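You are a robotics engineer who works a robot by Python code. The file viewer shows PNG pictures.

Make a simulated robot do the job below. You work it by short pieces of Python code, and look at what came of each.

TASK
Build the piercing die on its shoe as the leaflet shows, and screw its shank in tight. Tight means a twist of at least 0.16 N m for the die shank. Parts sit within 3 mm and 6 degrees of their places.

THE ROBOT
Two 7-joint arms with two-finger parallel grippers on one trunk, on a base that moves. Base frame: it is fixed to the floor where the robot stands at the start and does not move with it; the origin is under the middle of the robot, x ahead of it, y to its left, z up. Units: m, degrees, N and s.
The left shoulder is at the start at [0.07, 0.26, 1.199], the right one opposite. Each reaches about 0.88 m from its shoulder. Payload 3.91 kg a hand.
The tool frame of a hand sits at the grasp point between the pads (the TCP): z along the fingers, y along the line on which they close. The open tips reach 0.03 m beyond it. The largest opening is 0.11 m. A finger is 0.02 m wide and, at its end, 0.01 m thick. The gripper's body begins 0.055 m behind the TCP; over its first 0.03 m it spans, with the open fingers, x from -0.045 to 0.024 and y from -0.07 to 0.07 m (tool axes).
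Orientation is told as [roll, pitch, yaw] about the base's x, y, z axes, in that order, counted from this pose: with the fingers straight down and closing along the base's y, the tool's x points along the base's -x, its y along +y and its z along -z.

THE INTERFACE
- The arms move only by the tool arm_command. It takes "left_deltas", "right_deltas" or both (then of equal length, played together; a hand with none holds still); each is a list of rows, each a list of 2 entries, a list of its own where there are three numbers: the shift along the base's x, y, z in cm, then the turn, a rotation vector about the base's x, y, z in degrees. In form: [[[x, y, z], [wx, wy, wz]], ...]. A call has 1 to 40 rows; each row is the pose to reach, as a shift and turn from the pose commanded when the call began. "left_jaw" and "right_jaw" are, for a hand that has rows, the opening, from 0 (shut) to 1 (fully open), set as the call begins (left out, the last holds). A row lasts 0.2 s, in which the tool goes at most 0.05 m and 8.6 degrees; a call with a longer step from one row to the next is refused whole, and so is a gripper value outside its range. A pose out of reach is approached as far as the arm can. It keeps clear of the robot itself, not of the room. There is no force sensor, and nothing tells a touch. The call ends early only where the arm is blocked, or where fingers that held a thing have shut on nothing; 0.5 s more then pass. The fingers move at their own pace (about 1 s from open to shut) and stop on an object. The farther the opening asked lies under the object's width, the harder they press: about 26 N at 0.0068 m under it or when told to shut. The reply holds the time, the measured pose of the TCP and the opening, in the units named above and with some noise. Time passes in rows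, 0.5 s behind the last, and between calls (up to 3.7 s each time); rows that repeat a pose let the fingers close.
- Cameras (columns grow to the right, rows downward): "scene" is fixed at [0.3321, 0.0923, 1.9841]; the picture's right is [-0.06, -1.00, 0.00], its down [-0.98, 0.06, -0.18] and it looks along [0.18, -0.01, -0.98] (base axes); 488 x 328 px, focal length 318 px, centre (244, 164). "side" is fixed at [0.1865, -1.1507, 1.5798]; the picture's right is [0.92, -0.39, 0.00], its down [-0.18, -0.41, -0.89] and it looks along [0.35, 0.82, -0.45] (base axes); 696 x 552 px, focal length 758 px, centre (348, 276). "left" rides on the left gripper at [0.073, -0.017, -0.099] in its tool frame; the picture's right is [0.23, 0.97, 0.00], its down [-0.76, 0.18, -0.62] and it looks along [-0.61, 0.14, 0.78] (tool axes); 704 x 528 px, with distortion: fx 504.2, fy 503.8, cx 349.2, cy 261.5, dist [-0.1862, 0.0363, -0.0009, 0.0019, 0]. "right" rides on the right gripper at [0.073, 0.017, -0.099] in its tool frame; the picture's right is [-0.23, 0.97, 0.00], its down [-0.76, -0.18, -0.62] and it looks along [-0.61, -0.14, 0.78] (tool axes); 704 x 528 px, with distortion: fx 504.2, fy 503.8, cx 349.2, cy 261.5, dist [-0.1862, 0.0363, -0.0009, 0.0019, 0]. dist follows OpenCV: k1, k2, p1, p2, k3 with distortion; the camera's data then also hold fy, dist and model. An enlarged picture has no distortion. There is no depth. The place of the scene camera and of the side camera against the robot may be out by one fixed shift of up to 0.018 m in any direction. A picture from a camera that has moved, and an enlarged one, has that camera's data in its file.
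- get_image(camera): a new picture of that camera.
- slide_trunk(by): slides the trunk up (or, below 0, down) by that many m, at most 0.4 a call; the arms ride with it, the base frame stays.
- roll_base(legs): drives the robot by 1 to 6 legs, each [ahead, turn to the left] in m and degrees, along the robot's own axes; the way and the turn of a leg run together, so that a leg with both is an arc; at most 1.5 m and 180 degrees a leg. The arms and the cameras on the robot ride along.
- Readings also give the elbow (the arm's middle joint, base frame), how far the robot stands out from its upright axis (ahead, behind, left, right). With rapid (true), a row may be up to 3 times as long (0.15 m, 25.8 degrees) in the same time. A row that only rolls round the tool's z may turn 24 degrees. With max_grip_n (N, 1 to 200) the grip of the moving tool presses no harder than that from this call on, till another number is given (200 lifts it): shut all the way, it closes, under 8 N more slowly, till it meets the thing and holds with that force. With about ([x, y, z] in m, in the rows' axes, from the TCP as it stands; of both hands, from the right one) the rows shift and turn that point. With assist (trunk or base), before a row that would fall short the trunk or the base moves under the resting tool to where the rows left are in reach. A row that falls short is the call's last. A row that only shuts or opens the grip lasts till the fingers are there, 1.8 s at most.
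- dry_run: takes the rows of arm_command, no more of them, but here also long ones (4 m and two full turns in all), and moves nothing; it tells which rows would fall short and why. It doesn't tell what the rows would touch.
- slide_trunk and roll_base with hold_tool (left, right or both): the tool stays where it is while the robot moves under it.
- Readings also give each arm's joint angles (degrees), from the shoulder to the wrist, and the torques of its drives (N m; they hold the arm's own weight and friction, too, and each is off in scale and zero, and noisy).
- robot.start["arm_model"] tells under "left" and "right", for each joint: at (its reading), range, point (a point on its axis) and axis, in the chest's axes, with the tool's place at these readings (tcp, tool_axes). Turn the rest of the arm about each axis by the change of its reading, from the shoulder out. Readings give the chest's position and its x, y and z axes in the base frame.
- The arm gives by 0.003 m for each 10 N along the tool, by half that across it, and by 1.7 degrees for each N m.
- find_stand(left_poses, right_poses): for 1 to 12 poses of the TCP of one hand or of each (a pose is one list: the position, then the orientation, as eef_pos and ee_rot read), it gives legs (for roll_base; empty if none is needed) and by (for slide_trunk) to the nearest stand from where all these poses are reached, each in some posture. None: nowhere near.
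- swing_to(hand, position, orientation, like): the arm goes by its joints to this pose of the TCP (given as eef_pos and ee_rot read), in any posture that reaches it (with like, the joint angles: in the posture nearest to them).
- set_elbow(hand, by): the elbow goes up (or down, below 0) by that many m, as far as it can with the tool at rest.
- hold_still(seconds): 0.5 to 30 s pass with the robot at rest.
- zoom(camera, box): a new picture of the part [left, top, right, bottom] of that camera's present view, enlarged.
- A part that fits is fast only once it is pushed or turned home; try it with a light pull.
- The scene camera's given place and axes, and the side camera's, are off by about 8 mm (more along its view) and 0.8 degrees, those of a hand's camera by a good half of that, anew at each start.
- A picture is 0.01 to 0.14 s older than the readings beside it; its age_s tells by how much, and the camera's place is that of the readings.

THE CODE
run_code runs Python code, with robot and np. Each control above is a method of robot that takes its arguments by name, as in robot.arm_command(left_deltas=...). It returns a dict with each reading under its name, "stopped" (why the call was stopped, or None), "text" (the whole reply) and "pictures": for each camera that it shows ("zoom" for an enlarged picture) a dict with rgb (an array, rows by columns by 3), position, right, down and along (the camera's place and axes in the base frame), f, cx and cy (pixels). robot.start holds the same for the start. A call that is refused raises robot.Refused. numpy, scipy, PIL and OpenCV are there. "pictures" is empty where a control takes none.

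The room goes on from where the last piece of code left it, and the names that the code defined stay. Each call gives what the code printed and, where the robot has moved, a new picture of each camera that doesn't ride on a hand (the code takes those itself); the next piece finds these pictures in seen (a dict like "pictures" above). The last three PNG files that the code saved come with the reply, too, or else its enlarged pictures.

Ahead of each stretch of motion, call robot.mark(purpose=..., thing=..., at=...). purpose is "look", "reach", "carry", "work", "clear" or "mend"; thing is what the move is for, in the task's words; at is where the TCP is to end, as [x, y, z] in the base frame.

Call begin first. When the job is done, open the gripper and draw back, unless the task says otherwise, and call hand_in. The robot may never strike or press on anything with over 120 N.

Request:
begin()

```text
The code runs in /workdir/runs/start0.
clock: 0.0
left_eef_pos: [0.5185, 0.364, 1.1641]
left_ee_rot: [0.0, 0.0, -0.1]
left_finger_gap: 0.1101
left_joint angles: [137.6, 37.6, -127.2, 93.9, -83.6, 35.5, 136.1]
left_joint torques: [26.93, -5.65, 9.16, -2.18, -0.07, 0.12, -0.03]
left_elbow: [0.2983, 0.47, 1.4164]
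right_eef_pos: [0.4086, -0.4635, 1.1177]
right_ee_rot: [0.1, 0.0, 0.1]
right_finger_gap: 0.1102
right_joint angles: [-20.2, 127.9, 24.7, 115.7, -72.7, 31.2, 135.5]
right_joint torques: [9.68, 9.21, 7.11, -4.78, -0.23, 0.13, -0.02]
right_elbow: [0.1803, -0.5496, 1.4158]
trunk travel left (down, up): [-0.709, 0.231]
robot x, y, heading: [0.0001, -0.0016, -0.2]
stands out: [0.572, 0.284, 0.555, 0.635]
chest position: [0.0006, -0.0, 1.199]
chest axes: [[1.0, 0.0, -0.0001], [0.0, 1.0, 0.0001], [0.0001, -0.0001, 1.0]]
at 0 s; pictures: scene, side
```

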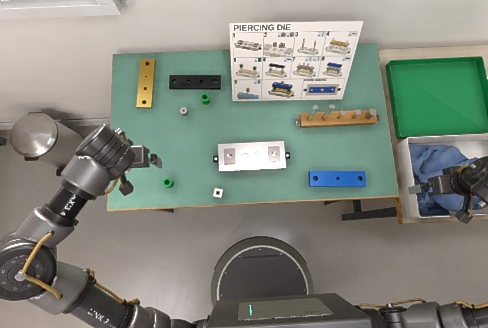

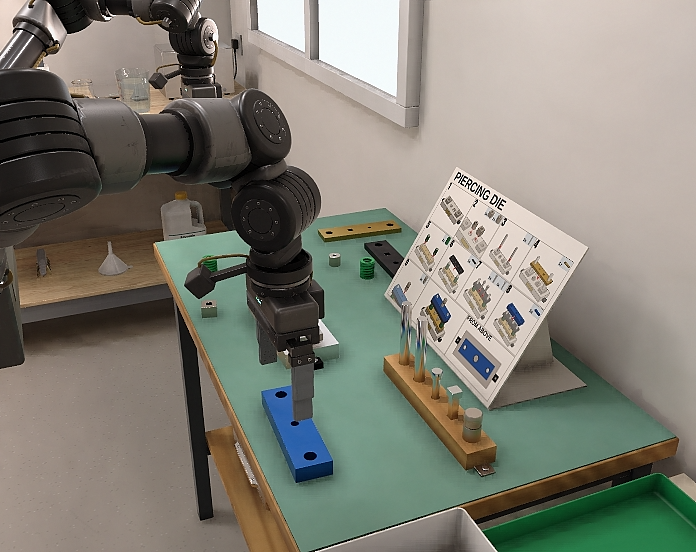

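```python
from PIL import Image
def save(p,name): Image.fromarray(np.asarray(p['rgb']).astype(np.uint8)).save(name)
r=robot.zoom(camera='scene',box=[224,14,370,108]); p=r['pictures']['zoom']; print(p['rgb'].shape,{k:v for k,v in p.items() if k!='rgb'}); save(p,'a.png')
r=robot.zoom(camera='side',box=[380,160,600,410]); p=r['pictures']['zoom']; print(p['rgb'].shape); save(p,'b.png')
print(robot.start.keys()); print(robot.start['arm_model'])
```

```text
(328, 488, 3) {'position': array([0.3321, 0.0923, 1.9841]), 'right': array([-0.0632, -0.998 ,  0.    ]), 'down': array([-0.9812,  0.0622, -0.1827]), 'along': array([ 0.1823, -0.0116, -0.9832]), 'f': 1062.3, 'cx': 66.8, 'cy': 508.3, 'age_s': 0.044}
(552, 696, 3)
dict_keys(['stopped', 'text', 'clock', 'left_eef_pos', 'left_ee_rot', 'left_finger_gap', 'left_joint angles', 'left_joint torques', 'left_elbow', 'right_eef_pos', 'right_ee_rot', 'right_finger_gap', 'right_joint angles', 'right_joint torques', 'right_elbow', 'trunk travel left (down, up)', 'robot x, y, heading', 'stands out', 'chest position', 'chest axes', 'pictures', 'arm_model'])
{'left': {'at': [137.59, 37.56, -127.24, 93.94, -83.65, 35.47, 136.09], 'range': [[-66.0, 170.0], [-23.0, 147.0], [-147.0, 147.0], [2.0, 144.0], [-84.0, 84.0], [-115.0, 115.0], [-172.0, 172.0]], 'point': [[0.0698, 0.1879, 0.0001], [0.0698, 0.2602, 0.0001], [0.1305, 0.3294, 0.0665], [0.2961, 0.4713, 0.22], [0.485, 0.333, 0.2172], [0.5174, 0.3642, 0.154], [0.5174, 0.3642, 0.099]], 'axis': [[0.0, -1.0, 0.0001], [-0.7384, 0.0, 0.6744], [-0.5346, -0.6096, -0.5853], [0.3391, 0.4796, -0.8093], [-0.5865, -0.5648, -0.5805], [-0.6935, 0.7205, -0.0003], [-0.0003, 0.0001, 1.0]], 'slides': [False, False, False, False, False, False, False], 'tcp': [0.5175, 0.3642, -0.036], 'tool_axes': [[-1.0, 0.0, -0.0003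], [0.0, 1.0, -0.0001], [0.0003, -0.0001, -1.0]]}, 'right': {'at': [-20.24, 127.94, 24.71, 115.68, -72.69, 31.16, 135.54], 'range': [[-66.0, 170.0], [-23.0, 147.0], [-147.0, 147.0], [2.0, 144.0], [-84.0, 84.0], [-115.0, 115.0], [-172.0, 172.0]], 'point': [[0.0698, -0.1877, 0.0001], [0.0698, -0.2601, 0.0001], [0.094, -0.3496, 0.0656], [0.1802, -0.5505, 0.2183], [0.3799, -0.4361, 0.1753], [0.4086, -0.4642, 0.109], [0.4086, -0.4642, 0.054]], 'axis': [[0.0, -1.0, 0.0001], [-0.9383, 0.0, 0.3458], [0.2126, -0.7886, 0.577], [-0.1444, 0.5586, 0.8168], [0.6104, -0.5994, 0.5179], [0.7006, 0.7136, 0.0002], [0.0005, -0.0003, -1.0]], 'slides': [False, False, False, False, False, False, False], 'tcp': [0.4087, -0.4642, -0.081], 'tool_axes': [[-1.0, 0.0002, -0.0005], [0.0002, 1.0, -0.0003], [0.0005, -0.0003, -1.0]]}}
at 0 s; pictures: a.png, b.png
```

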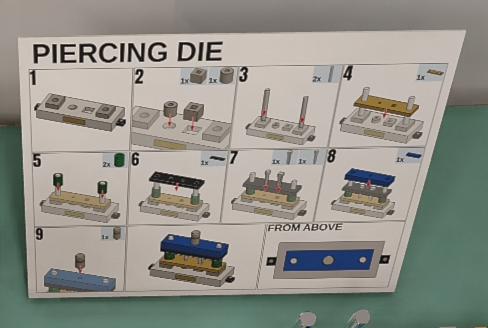

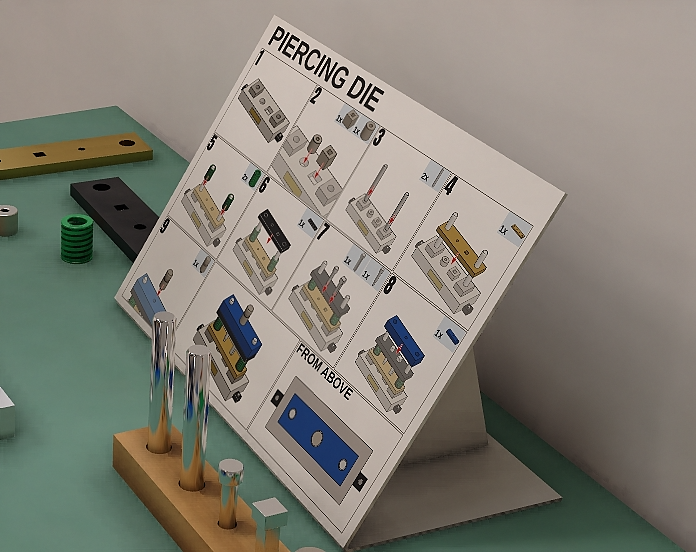

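```python
def zoom(cam,box):
    return robot.zoom(camera=cam,box=box)['pictures']['zoom']
def mosaic(cam,x0,y0,nx,ny,w,h):
    rows=[]
    for j in range(ny):
        rows.append(np.hstack([zoom(cam,[x0+i*w,y0+j*h,x0+(i+1)*w,y0+(j+1)*h])['rgb'] for i in range(nx)]))
    return np.vstack(rows)
m=mosaic('scene',226,16,3,3,48.8,32.8)
Image.fromarray(m.astype(np.uint8)).save('a.png')
m=mosaic('side',380,160,2,3,116,92)
Image.fromarray(m.astype(np.uint8)).save('b.png')
```

```text
at 0 s; pictures: a.png, b.png
```

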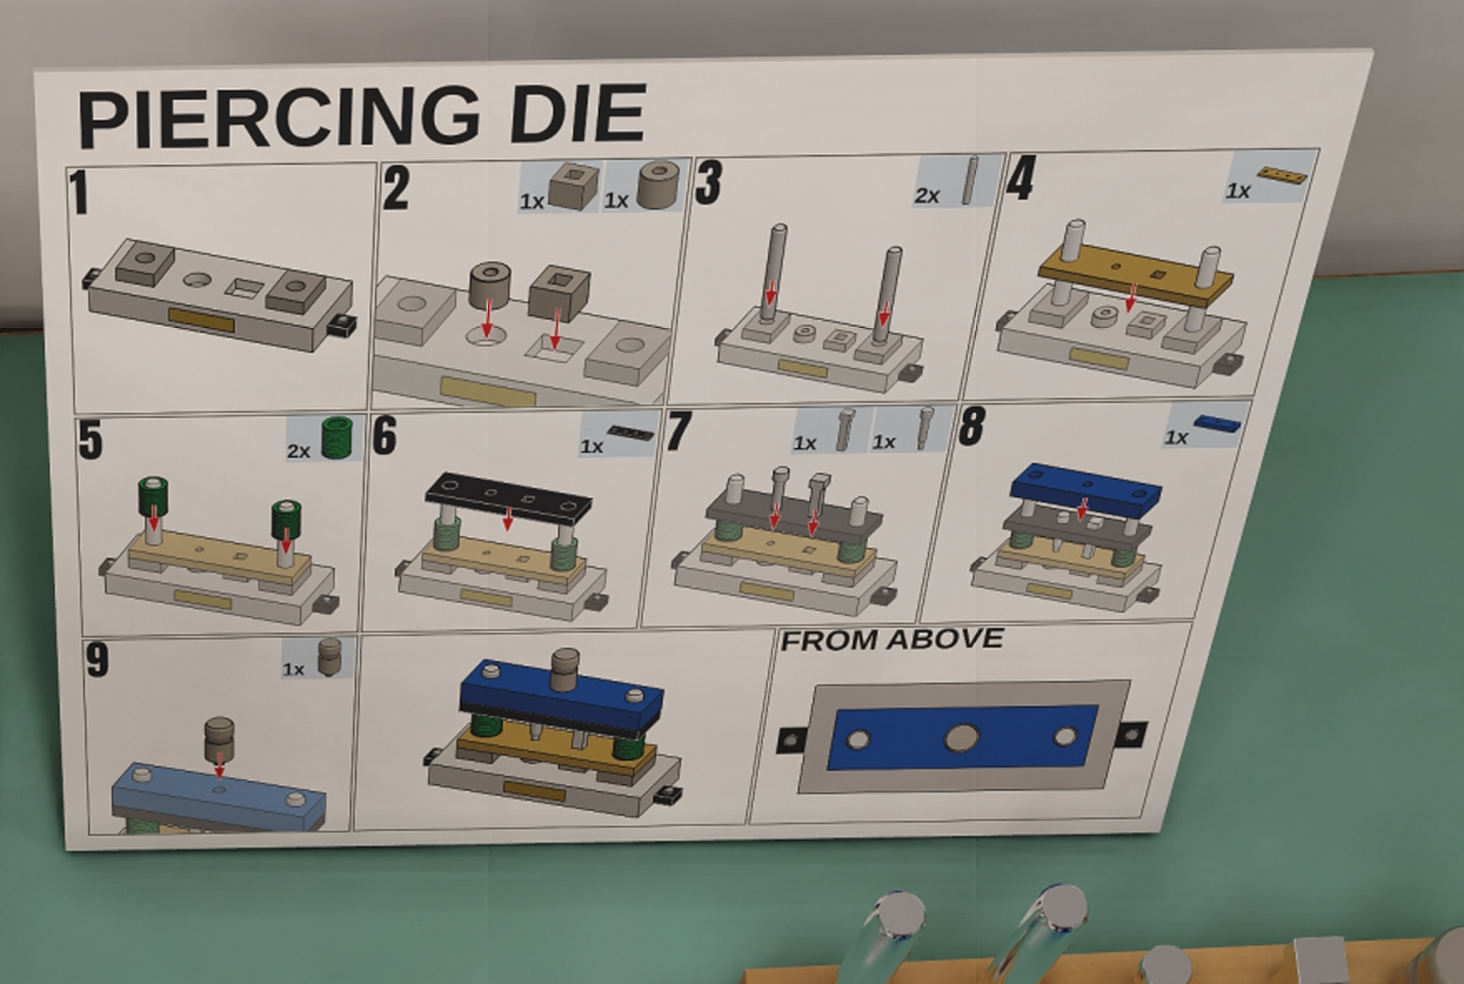

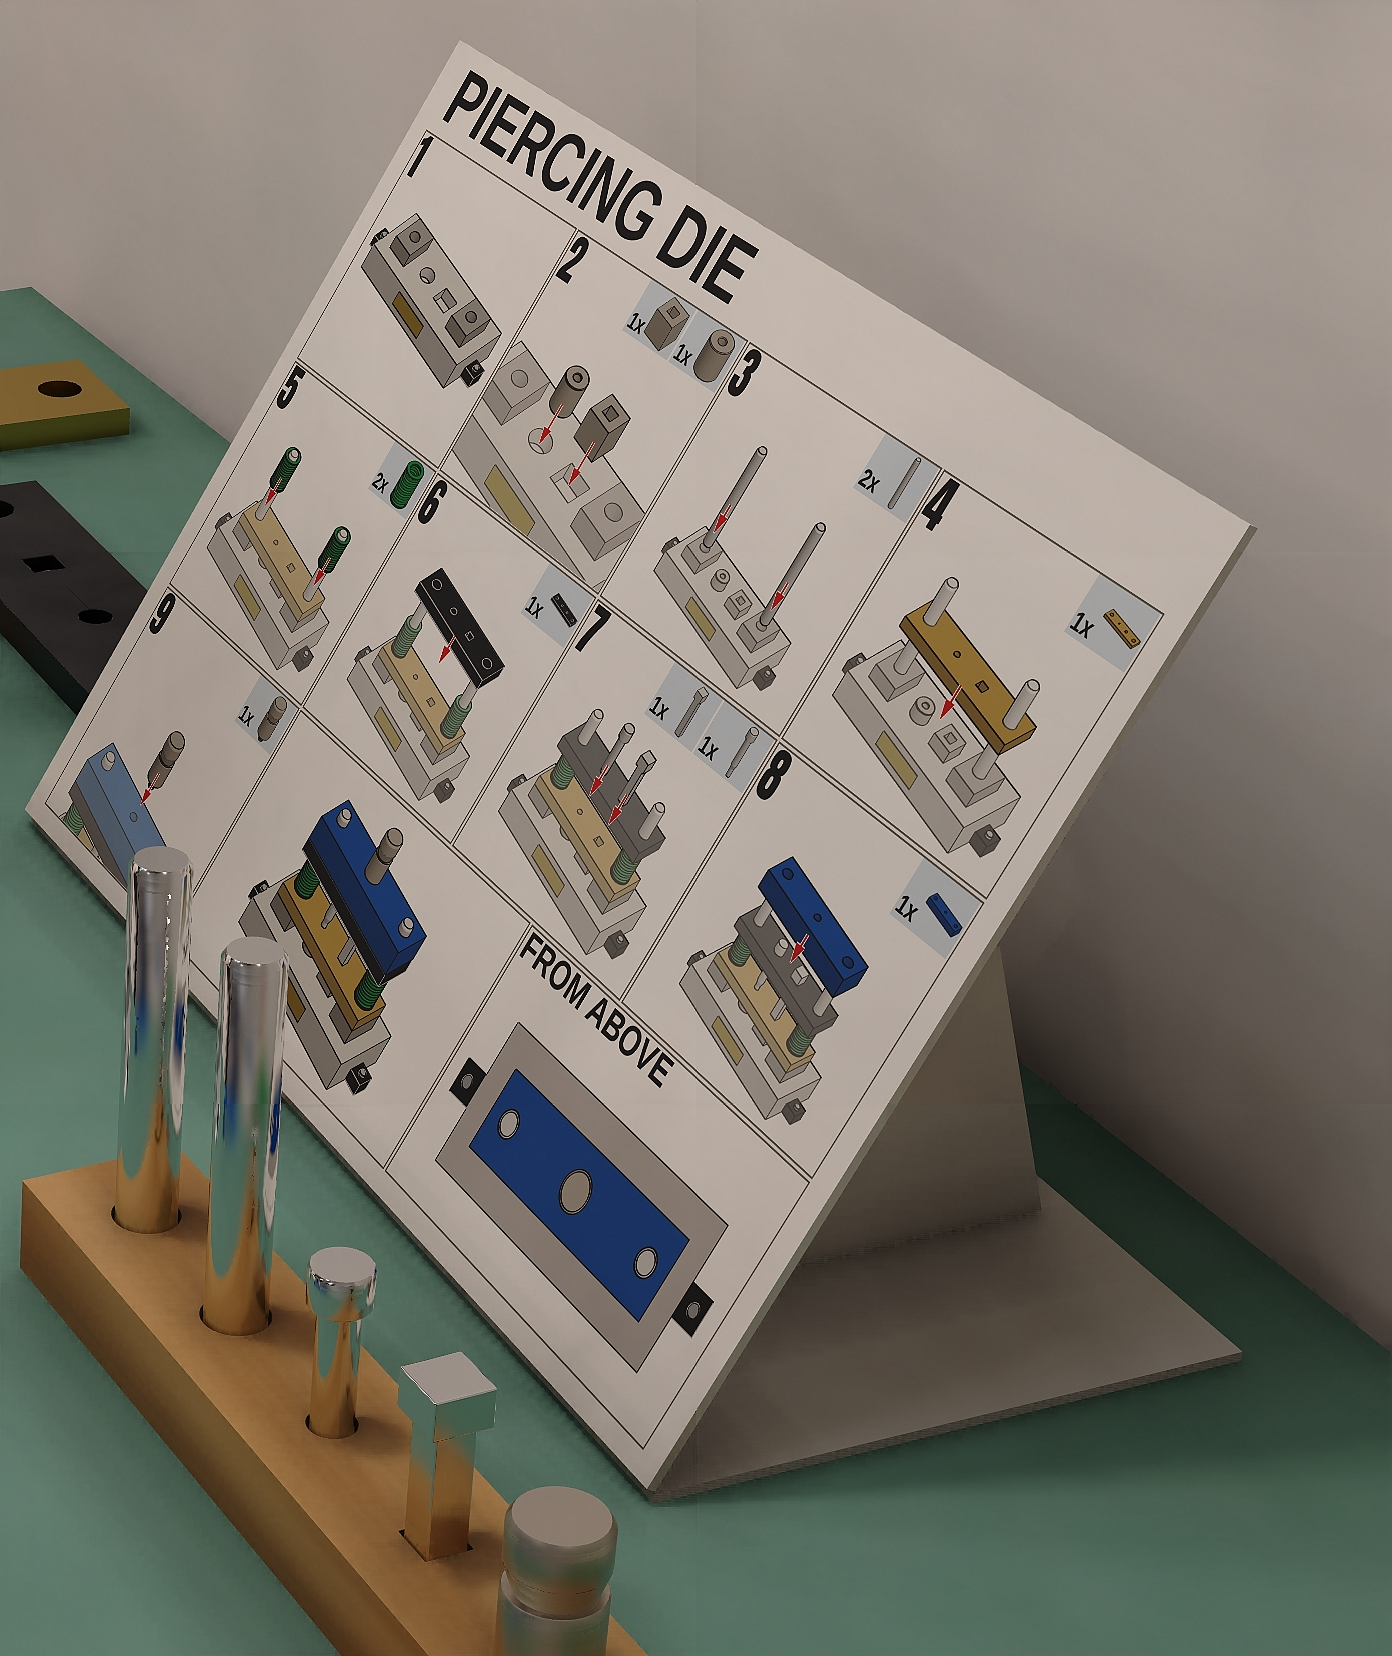

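```python
m=mosaic('scene',110,45,4,3,73.2,49.2); M_scene=m
Image.fromarray(m.astype(np.uint8)).save('a.png'); print(m.shape)
m=mosaic('side',170,200,3,3,116,92); M_side=m
Image.fromarray(m.astype(np.uint8)).save('b.png')
```

```text
(984, 1952, 3)
at 0 s; pictures: a.png
```

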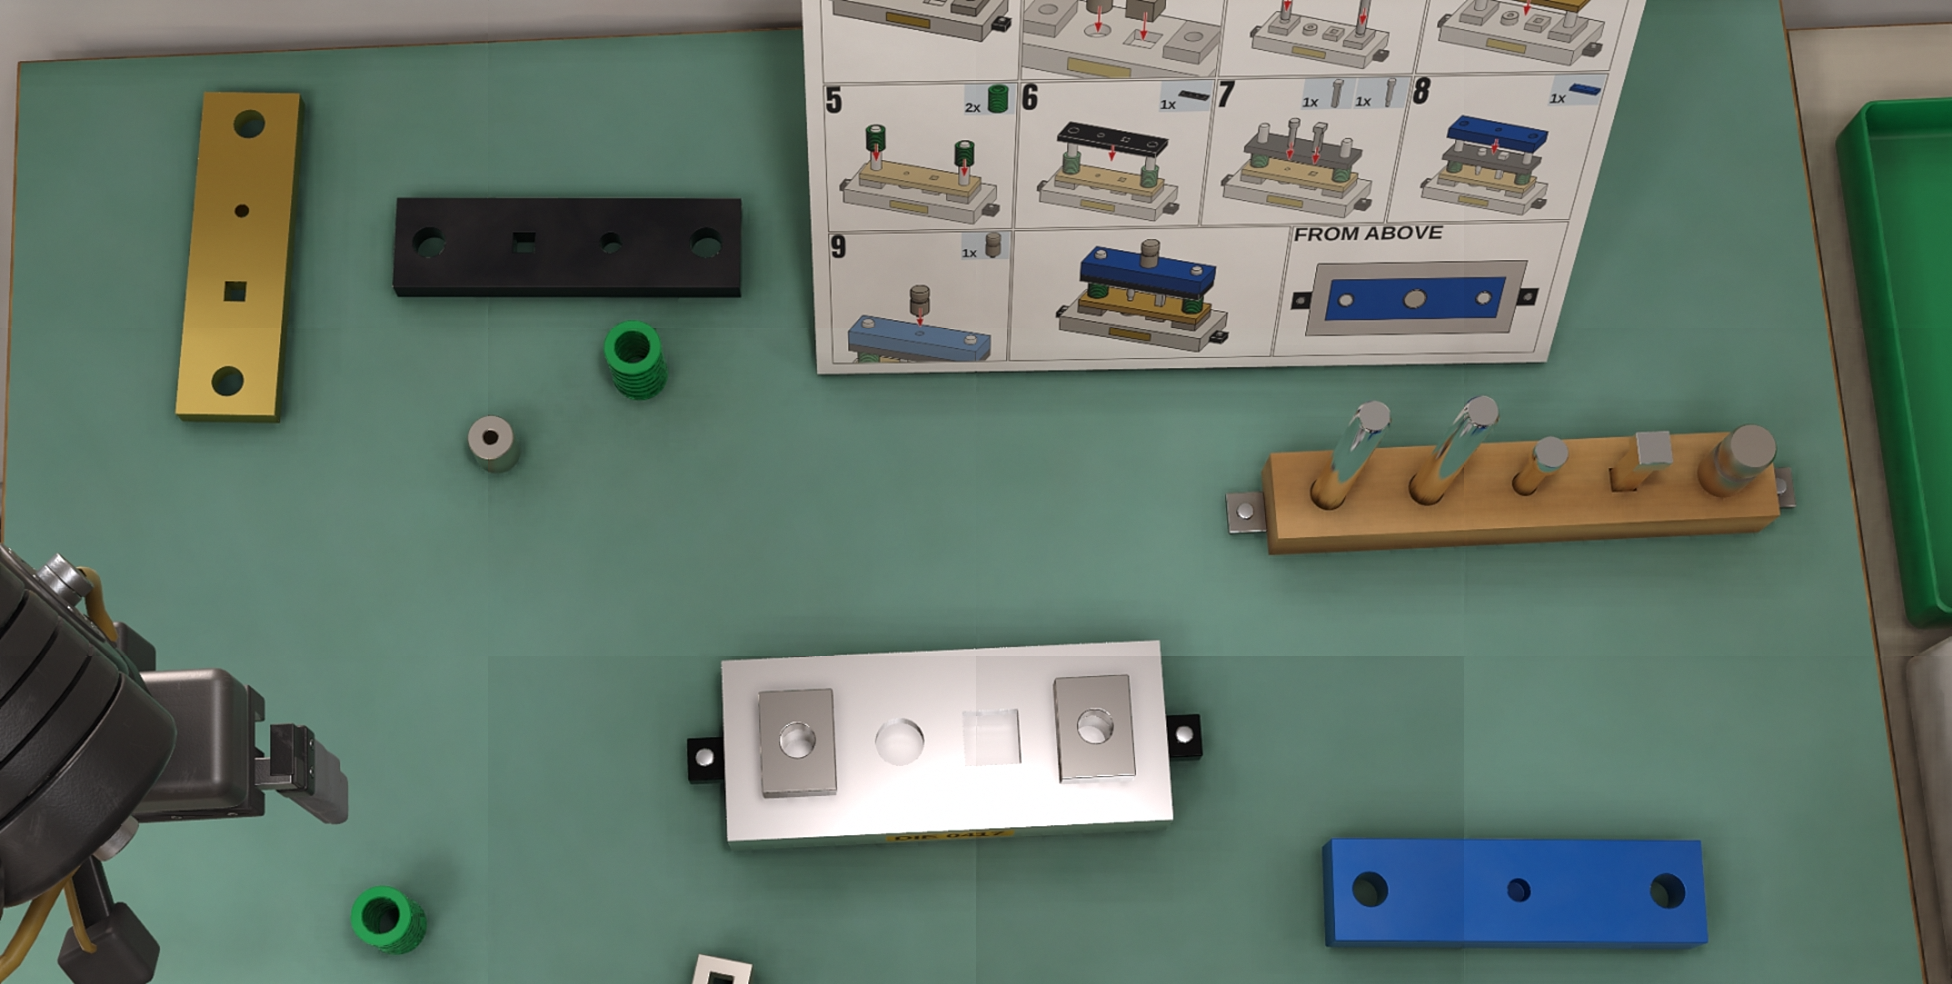

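```python
pl=robot.get_image(camera='left')['pictures']['left']; pr=robot.get_image(camera='right')['pictures']['right']
save(pl,'a.png');save(pr,'b.png')
for p in (pl,pr): print({k:v for k,v in p.items() if k!='rgb'})
for k,p in robot.start['pictures'].items(): print(k,{k:v for k,v in p.items() if k!='rgb'})
print(robot.get_image(camera='left')['text'])
```

```text
{'position': array([0.4435, 0.3468, 1.2609]), 'right': array([-0.2274,  0.9738, -0.0024]), 'down': array([0.7617, 0.1794, 0.6226]), 'along': array([ 0.6067,  0.1398, -0.7825]), 'f': 504.2, 'cx': 349.2, 'cy': 261.5, 'fy': 503.8, 'dist': array([-0.1862,  0.0363, -0.0009,  0.0019,  0.    ]), 'model': 'radial', 'age_s': 0.046}
{'position': array([ 0.3352, -0.4473,  1.2154]), 'right': array([ 2.281e-01,  9.736e-01, -1.000e-04]), 'down': array([ 0.7602, -0.1781,  0.6248]), 'along': array([ 0.6083, -0.1427, -0.7808]), 'f': 504.2, 'cx': 349.2, 'cy': 261.5, 'fy': 503.8, 'dist': array([-0.1862,  0.0363, -0.0009,  0.0019,  0.    ]), 'model': 'radial', 'age_s': 0.03}
scene {'position': array([0.3321, 0.0923, 1.9841]), 'right': array([-0.0632, -0.998 ,  0.    ]), 'down': array([-0.9812,  0.0622, -0.1827]), 'along': array([ 0.1823, -0.0116, -0.9832]), 'f': 317.8, 'cx': 244.0, 'cy': 164.0, 'age_s': 0.044}
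right {'position': array([ 0.3352, -0.4473,  1.2154]), 'right': array([ 2.281e-01,  9.736e-01, -1.000e-04]), 'down': array([ 0.7602, -0.1781,  0.6248]), 'along': array([ 0.6083, -0.1427, -0.7808]), 'f': 504.2, 'cx': 349.2, 'cy': 261.5, 'fy': 503.8, 'dist': array([-0.1862,  0.0363, -0.0009,  0.0019,  0.    ]), 'model': 'radial', 'age_s': 0.03}
left {'position': array([0.4435, 0.3468, 1.2609]), 'right': array([-0.2274,  0.9738, -0.0024]), 'down': array([0.7617, 0.1794, 0.6226]), 'along': array([ 0.6067,  0.1398, -0.7825]), 'f': 504.2, 'cx': 349.2, 'cy': 261.5, 'fy': 503.8, 'dist': array([-0.1862,  0.0363, -0.0009,  0.0019,  0.    ]), 'model': 'radial', 'age_s': 0.046}
side {'position': array([ 0.1865, -1.1507,  1.5798]), 'right': array([ 0.9204, -0.3911,  0.    ]), 'down': array([-0.1751, -0.412 , -0.8942]), 'along': array([ 0.3497,  0.823 , -0.4476]), 'f': 758.3, 'cx': 348.0, 'cy': 276.0, 'age_s': 0.044}
taken
at 0 s; pictures: a.png, b.png
```

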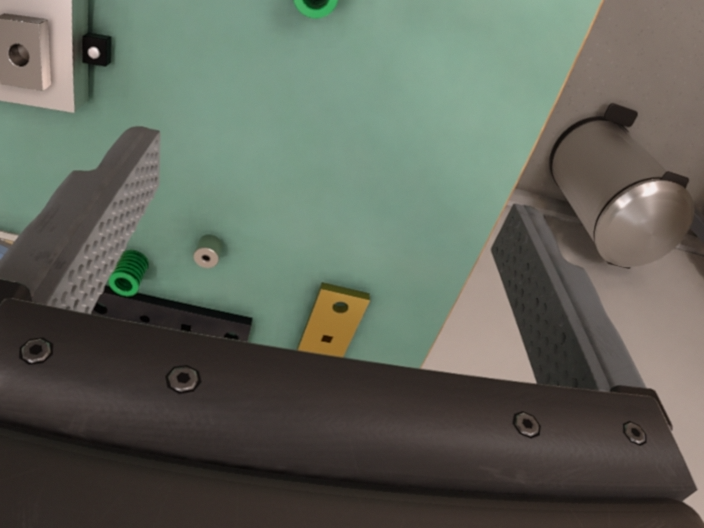

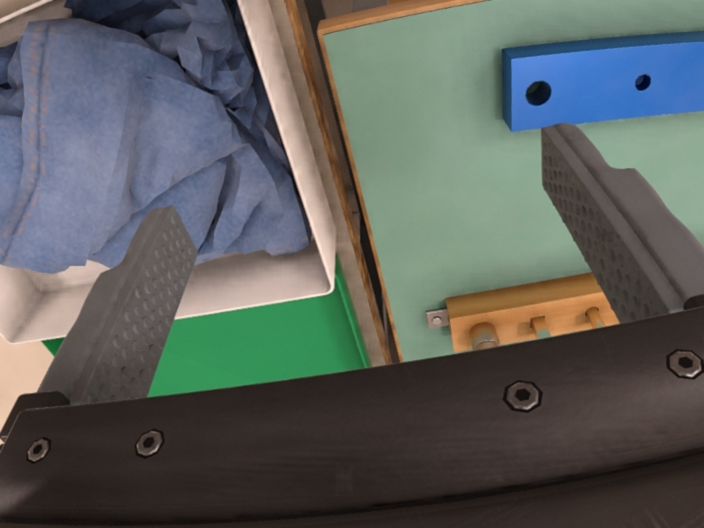

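```python
Image.fromarray(M_side.astype(np.uint8)[:1104,:1392]).save('a.png')
```

```text
at 0 s; pictures: a.png
```

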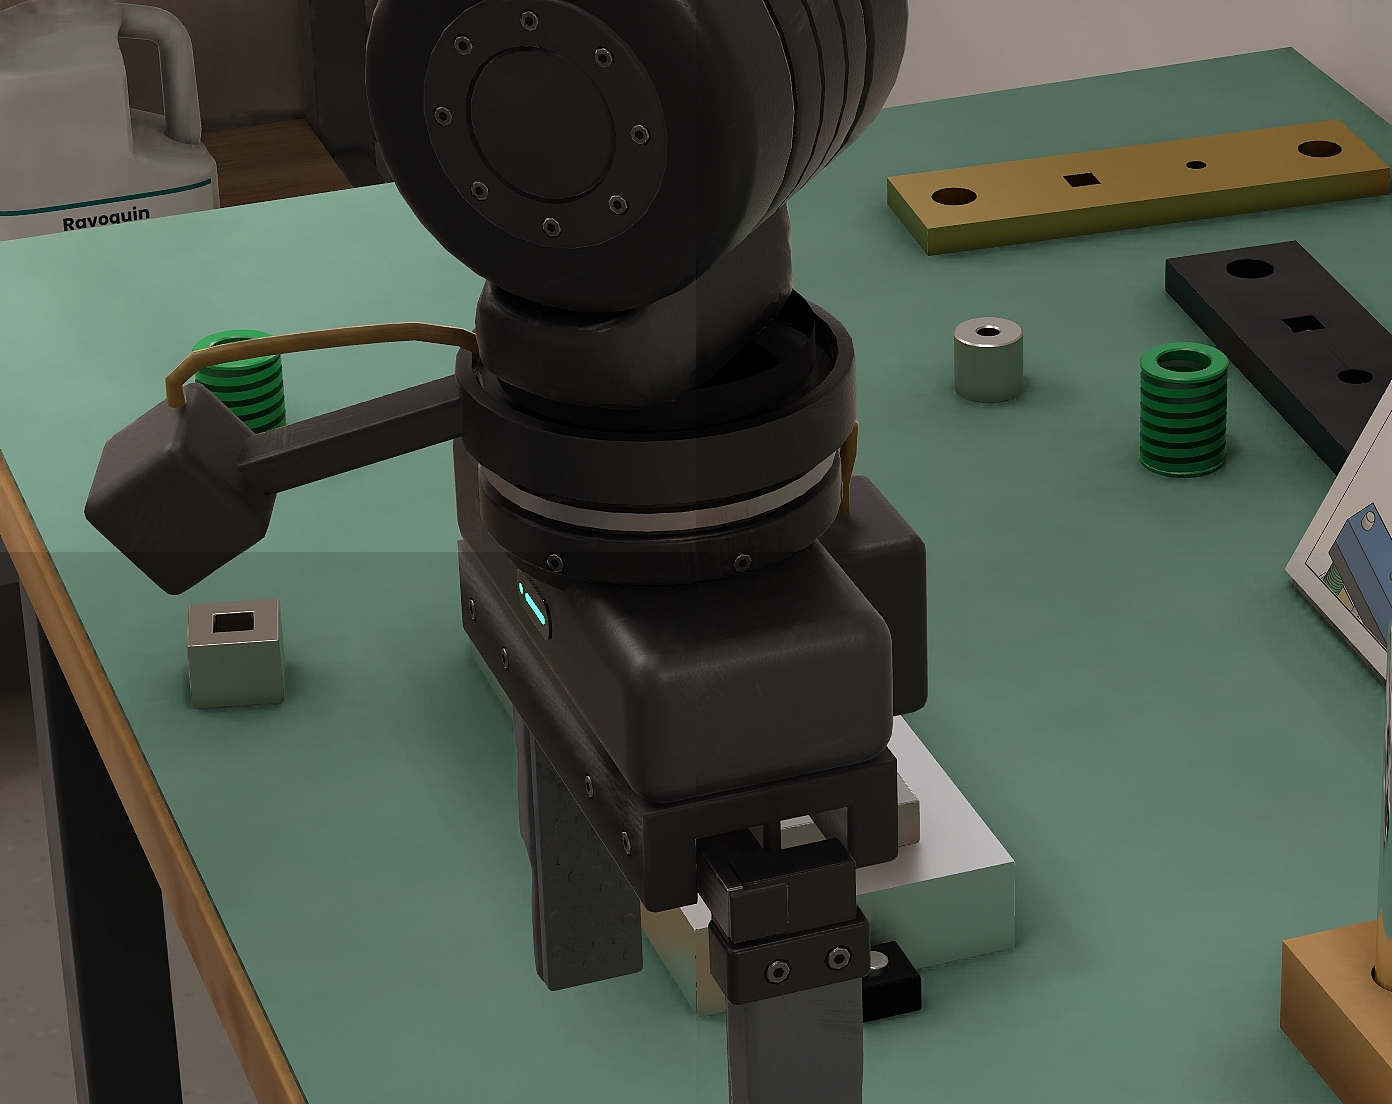

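```python
m=mosaic('side',250,290,2,2,130,103.1); 
Image.fromarray(m.astype(np.uint8)).save('b.png')
```

```text
at 0 s; pictures: b.png
```

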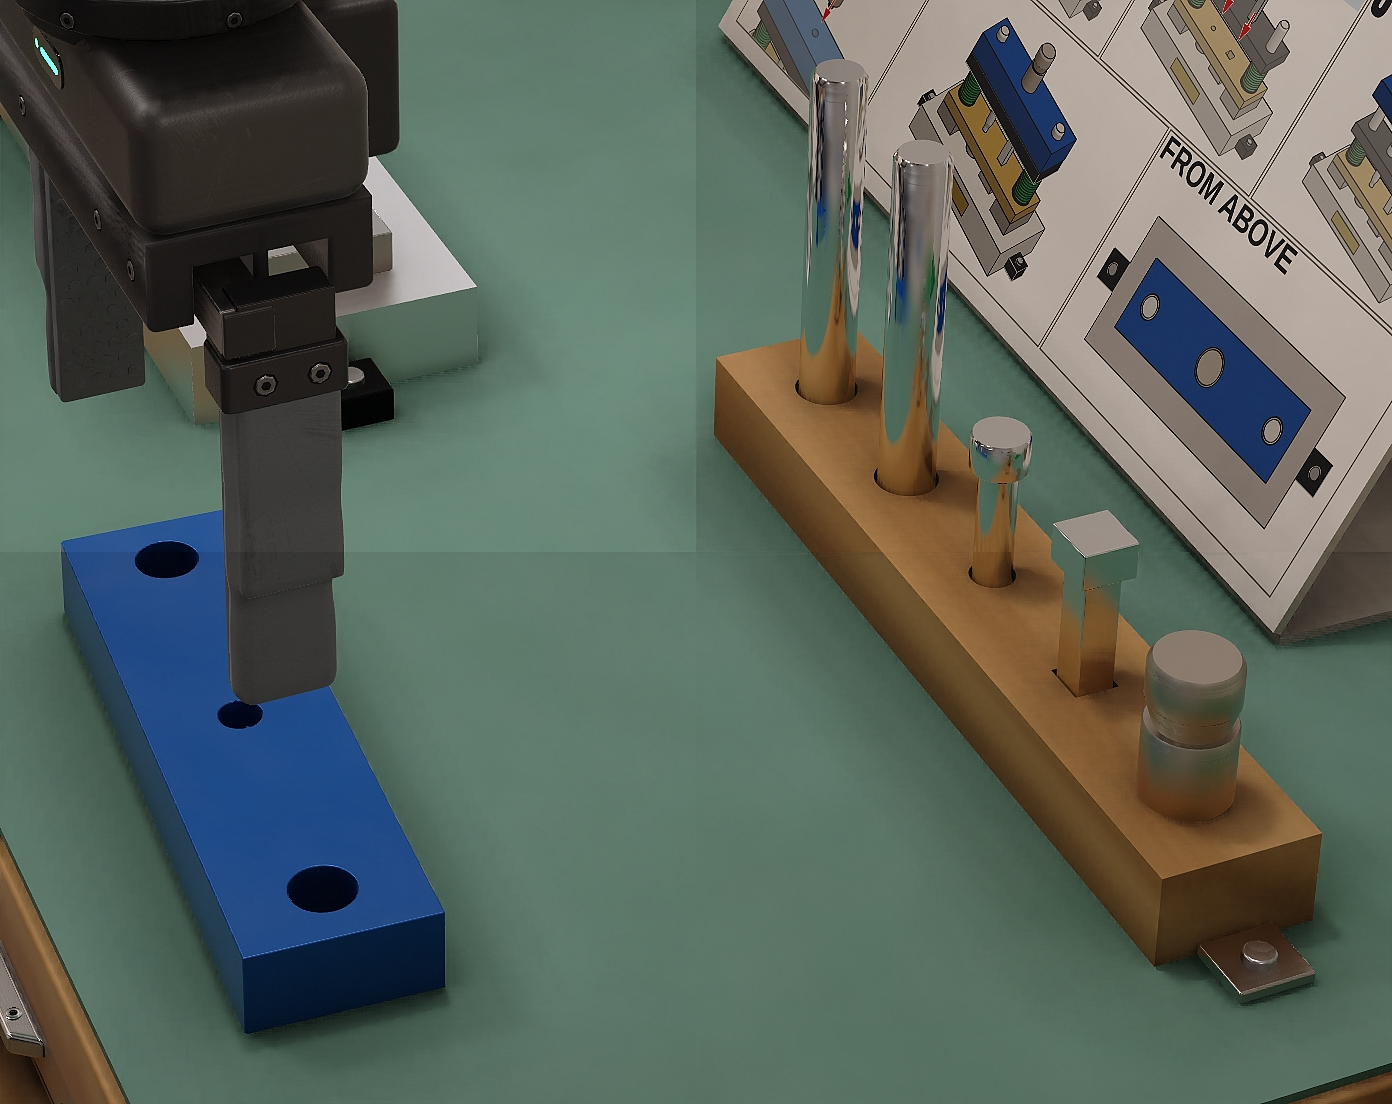

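```python
import cv2
from scipy.spatial.transform import Rotation as Rot
from scipy.optimize import least_squares
np.set_printoptions(precision=4,suppress=True,linewidth=160)
S0=robot.start['pictures']['scene']; D0=robot.start['pictures']['side']
def ray0(p,u,v):
    if 'dist' in p and p.get('dist') is not None:
        K=np.array([[p['f'],0,p['cx']],[0,p['fy'],p['cy']],[0,0,1]])
        x,y=cv2.undistortPointsIter(np.array([[[u,v]]],float),K,np.array(p['dist'],float),None,None,(3,50,1e-9))[0,0]
    else: x=(u-p['cx'])/p['f']; y=(v-p['cy'])/p['f']
    d=x*p['right']+y*p['down']+p['along']; return np.array(p['position']),d/np.linalg.norm(d)
def tri(rays):
    A=np.zeros((3,3));b=np.zeros(3)
    for o,d in rays:
        P=np.eye(3)-np.outer(d,d);A+=P;b+=P@o
    x=np.linalg.solve(A,b); return x,[np.linalg.norm(np.cross(x-o,d)) for o,d in rays]
sc=lambda u,v:(110+u*0.15,45+v*0.15)
s1=lambda u,v:(170+u/6,200+v/6)
s2=lambda u,v:(250+u*130/696,290+v*130/696)
pairs={'y_near':(sc(227.5,380.5),s1(954,196)),'y_far':(sc(249,124),s1(1319.5,149)),'y_sq':(sc(235,291),s1(1082,180)),'y_rd':(sc(242,210.5),s1(1196,165)),
'k_L':(sc(429.5,241.5),s1(1250,268.5)),'k_sq':(sc(524,242),s1(1304,323)),'k_rd':(sc(611,242),s1(1355,376)),
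'rb':(sc(490.5,437),s1(988,331)),'sp1':(sc(632.5,346),s1(1184,359)),'sp2':(sc(381,915),s1(239,347)),
'b_L':(sc(1370,889),s2(167,559)),'b_C':(sc(1519,890),s2(240,714)),'b_R':(sc(1667.5,890.5),s2(322.5,888.5)),
'p1':(sc(1373,415),s2(838,71)),'p2':(sc(1483,411),s2(922,152)),'pr':(sc(1551,453),s2(1001,432)),'ps':(sc(1655,447),s2(1096,534)),'sh':(sc(1753,447),s2(1197,657)),
'shoe_FR':(sc(1159.5,641),s2(475,286)),'b_NR':(sc(1708,942),s2(243,958)),'b_FR':(sc(1700,841),s2(444,912)),'b_NL':(sc(1335,941),s2(62,543))}
for k,(a,b) in pairs.items():
    x,e=tri([ray0(S0,*a),ray0(D0,*b)]); print(k,x,np.round(e,4))
print(tri([ray0(S0,*sc(1667.5,890.5)),ray0(pr,538,93)]))
print(tri([ray0(S0,*sc(490.5,437)),ray0(pl,206,258)]))
```

```text
y_near [0.8094 0.4414 0.842 ] [0.003 0.003]
y_far [0.9679 0.428  0.8413] [0.0038 0.0038]
y_sq [0.864  0.4369 0.8415] [0.0033 0.0033]
y_rd [0.9135 0.4324 0.8416] [0.0035 0.0035]
k_L [0.8869 0.3241 0.8439] [0.004 0.004]
k_sq [0.8837 0.2696 0.8439] [0.0045 0.0045]
k_rd [0.8807 0.2196 0.8439] [0.0046 0.0046]
rb [0.7623 0.2906 0.8542] [0.0038 0.0038]
sp1 [0.8049 0.2071 0.8707] [0.0043 0.0043]
sp2 [0.4933 0.3533 0.8708] [0.0029 0.0029]
b_L [ 0.4781 -0.1742  0.8566] [0.0053 0.0053]
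b_C [ 0.4729 -0.2541  0.8565] [0.0057 0.0057]
b_R [ 0.468  -0.334   0.8561] [0.006 0.006]
p1 [ 0.7017 -0.1733  0.9758] [0.0054 0.0054]
p2 [ 0.7008 -0.2288  0.9761] [0.006 0.006]
pr [ 0.7    -0.2835  0.9101] [0.0071 0.0071]
ps [ 0.6997 -0.3393  0.91  ] [0.007 0.007]
sh [ 0.6989 -0.3941  0.9049] [0.0078 0.0078]
shoe_FR [ 0.621  -0.0728  0.8609] [0.0053 0.0053]
b_NR [ 0.439  -0.3519  0.8562] [0.006 0.006]
b_FR [ 0.4942 -0.3554  0.8557] [0.0065 0.0065]
b_NL [ 0.4515 -0.1527  0.8559] [0.0054 0.0054]
(array([ 0.4735, -0.3366,  0.8635]), [np.float64(0.0136528378662583), np.float64(0.013652837866258444)])
(array([0.7376, 0.2824, 0.9126]), [np.float64(0.0017314283850940885), np.float64(0.0017314283850940059)])
at 0 s; pictures: none, as the robot has not moved
```

```python
r=robot.get_image(camera='left'); print(r.keys())
for k in ['left_eef_pos','left_ee_rot','left_joint angles','chest position','chest axes']: print(k,repr(robot.start[k]))
print([m for m in dir(robot) if not m.startswith('_')])
z1=zoom('left',[0,0,352,264]); z2=zoom('left',[80,180,400,420]); z3=zoom('right',[300,0,704,303]); 
for z in (z1,z2,z3): print({k:v for k,v in z.items() if k!='rgb'})
save(z1,'a.png');save(z2,'b.png');save(z3,'c.png')
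print(robot.dry_run(left_deltas=[[[0,0,-1],[0,0,0]]]))
```

```text
dict_keys(['stopped', 'text', 'taken', 'pictures'])
left_eef_pos [0.5185, 0.364, 1.1641]
left_ee_rot [0.0, 0.0, -0.1]
left_joint angles [137.6, 37.6, -127.2, 93.9, -83.6, 35.5, 136.1]
chest position [0.0006, -0.0, 1.199]
chest axes [[1.0, 0.0, -0.0001], [0.0, 1.0, 0.0001], [0.0001, -0.0001, 1.0]]
['Refused', 'start']
{'position': array([0.4435, 0.3468, 1.2609]), 'right': array([-0.2274,  0.9738, -0.0024]), 'down': array([0.7617, 0.1794, 0.6226]), 'along': array([ 0.6067,  0.1398, -0.7825]), 'f': 843.8, 'cx': 697.9, 'cy': 519.6, 'age_s': 0.046}
{'position': array([0.4435, 0.3468, 1.2609]), 'right': array([-0.2274,  0.9738, -0.0024]), 'down': array([0.7617, 0.1794, 0.6226]), 'along': array([ 0.6067,  0.1398, -0.7825]), 'f': 1019.7, 'cx': 595.9, 'cy': 175.7, 'age_s': 0.046}
{'position': array([ 0.3352, -0.4473,  1.2154]), 'right': array([ 0.2281,  0.9736, -0.0001]), 'down': array([ 0.7602, -0.1781,  0.6248]), 'along': array([ 0.6083, -0.1427, -0.7808]), 'f': 746.6, 'cx': 81.7, 'cy': 456.1, 'age_s': 0.03}
{'stopped': None, 'text': 'every row is in reach', 'every row is in reach': '', 'pictures': {}}
at 0 s; pictures: scene, side, a.png, b.png, c.png
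```

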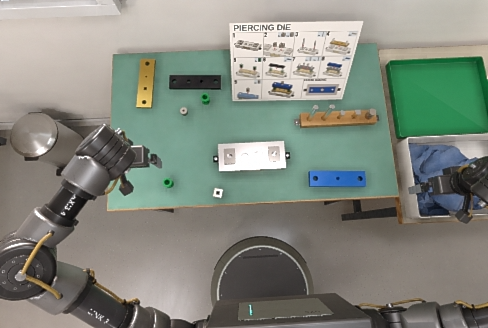

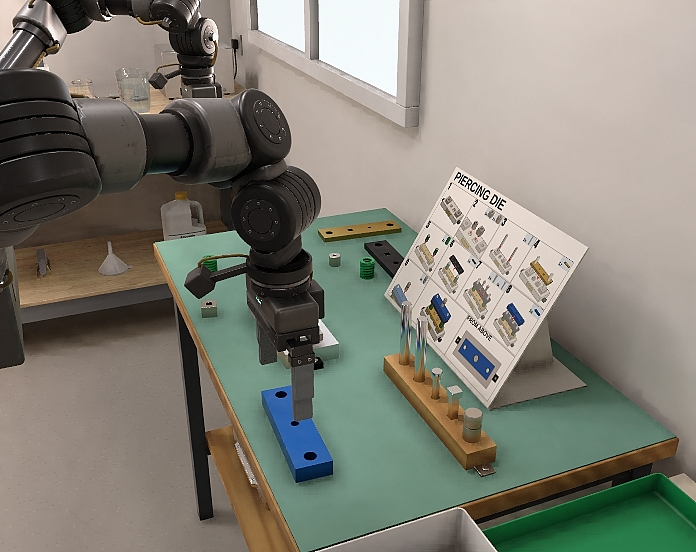

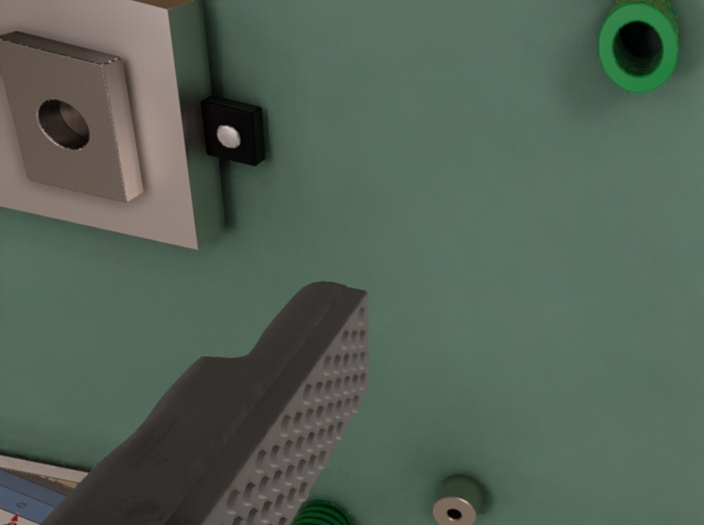

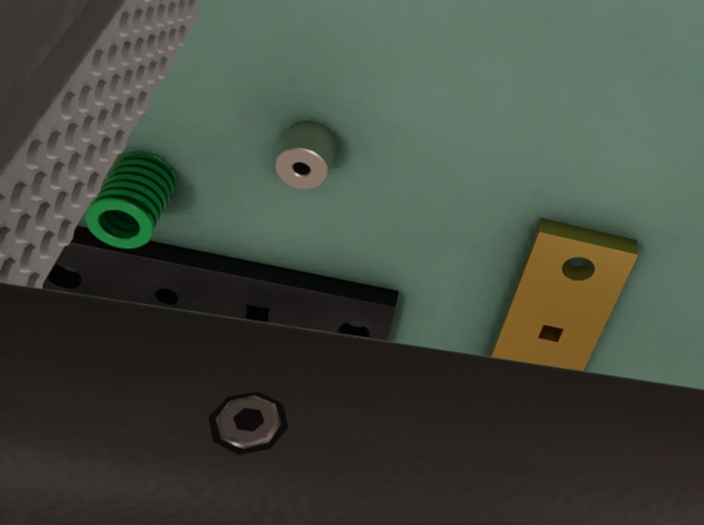

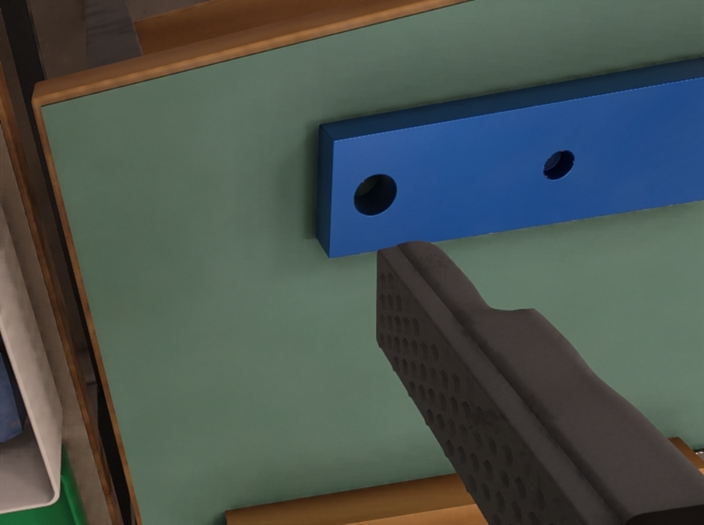

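```python
save(zoom('scene',[100,160,350,328]),'a.png'); save(zoom('side',[0,230,406,552]),'b.png'); save(zoom('side',[130,0,290,127]),'c.png')
L=[[0.762,0.291,0.87,0,0,-90],[0.45,0.18,0.87,0,0,-100],[0.57,0.075,0.89,0,0,-90],[0.57,0.025,0.89,0,0,-90],[0.889,0.435,0.862,0,0,175],[0.889,0.435,0.95,0,0,175],[0.57,0.05,1.03,0,0,-90],[0.805,0.207,0.88,0,0,-90],[0.493,0.353,0.88,0,0,-90],[0.57,-0.03,1.03,0,0,-90],[0.882,0.245,0.862,0,0,87],[0.57,-0.03,0.93,0,0,-90]]
Rr=[[0.70,-0.173,0.97,0,0,90],[0.70,-0.394,0.92,0,0,90],[0.473,-0.254,0.865,0,0,90],[0.57,0.13,1.06,0,0,90],[0.57,0.13,0.97,0,0,90],[0.57,0.05,1.03,0,0,90]]
print(robot.find_stand(left_poses=L,right_poses=Rr))
print(robot.find_stand(left_poses=L))
print(robot.find_stand(right_poses=Rr))
print(robot.find_stand(left_poses=L[:4]))
```

```text
{'stopped': None, 'text': 'legs: None\nby: None', 'legs': None, 'by': None, 'pictures': {}}
{'stopped': None, 'text': 'legs: [[0.0, 56.3], [0.2704, 0.0], [0.0, -116.3]]\nby: 0.2', 'legs': [[0.0, 56.3], [0.2704, 0.0], [0.0, -116.3]], 'by': 0.2, 'pictures': {}}
{'stopped': None, 'text': 'legs: [[0.15, 0.0]]\nby: 0.0', 'legs': [[0.15, 0.0]], 'by': 0.0, 'pictures': {}}
{'stopped': None, 'text': 'legs: [[0.0, 26.6], [0.1677, 0.0], [0.0, -26.6]]\nby: 0.0', 'legs': [[0.0, 26.6], [0.1677, 0.0], [0.0, -26.6]], 'by': 0.0, 'pictures': {}}
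at 0 s; pictures: scene, side, a.png, b.png, c.png
```

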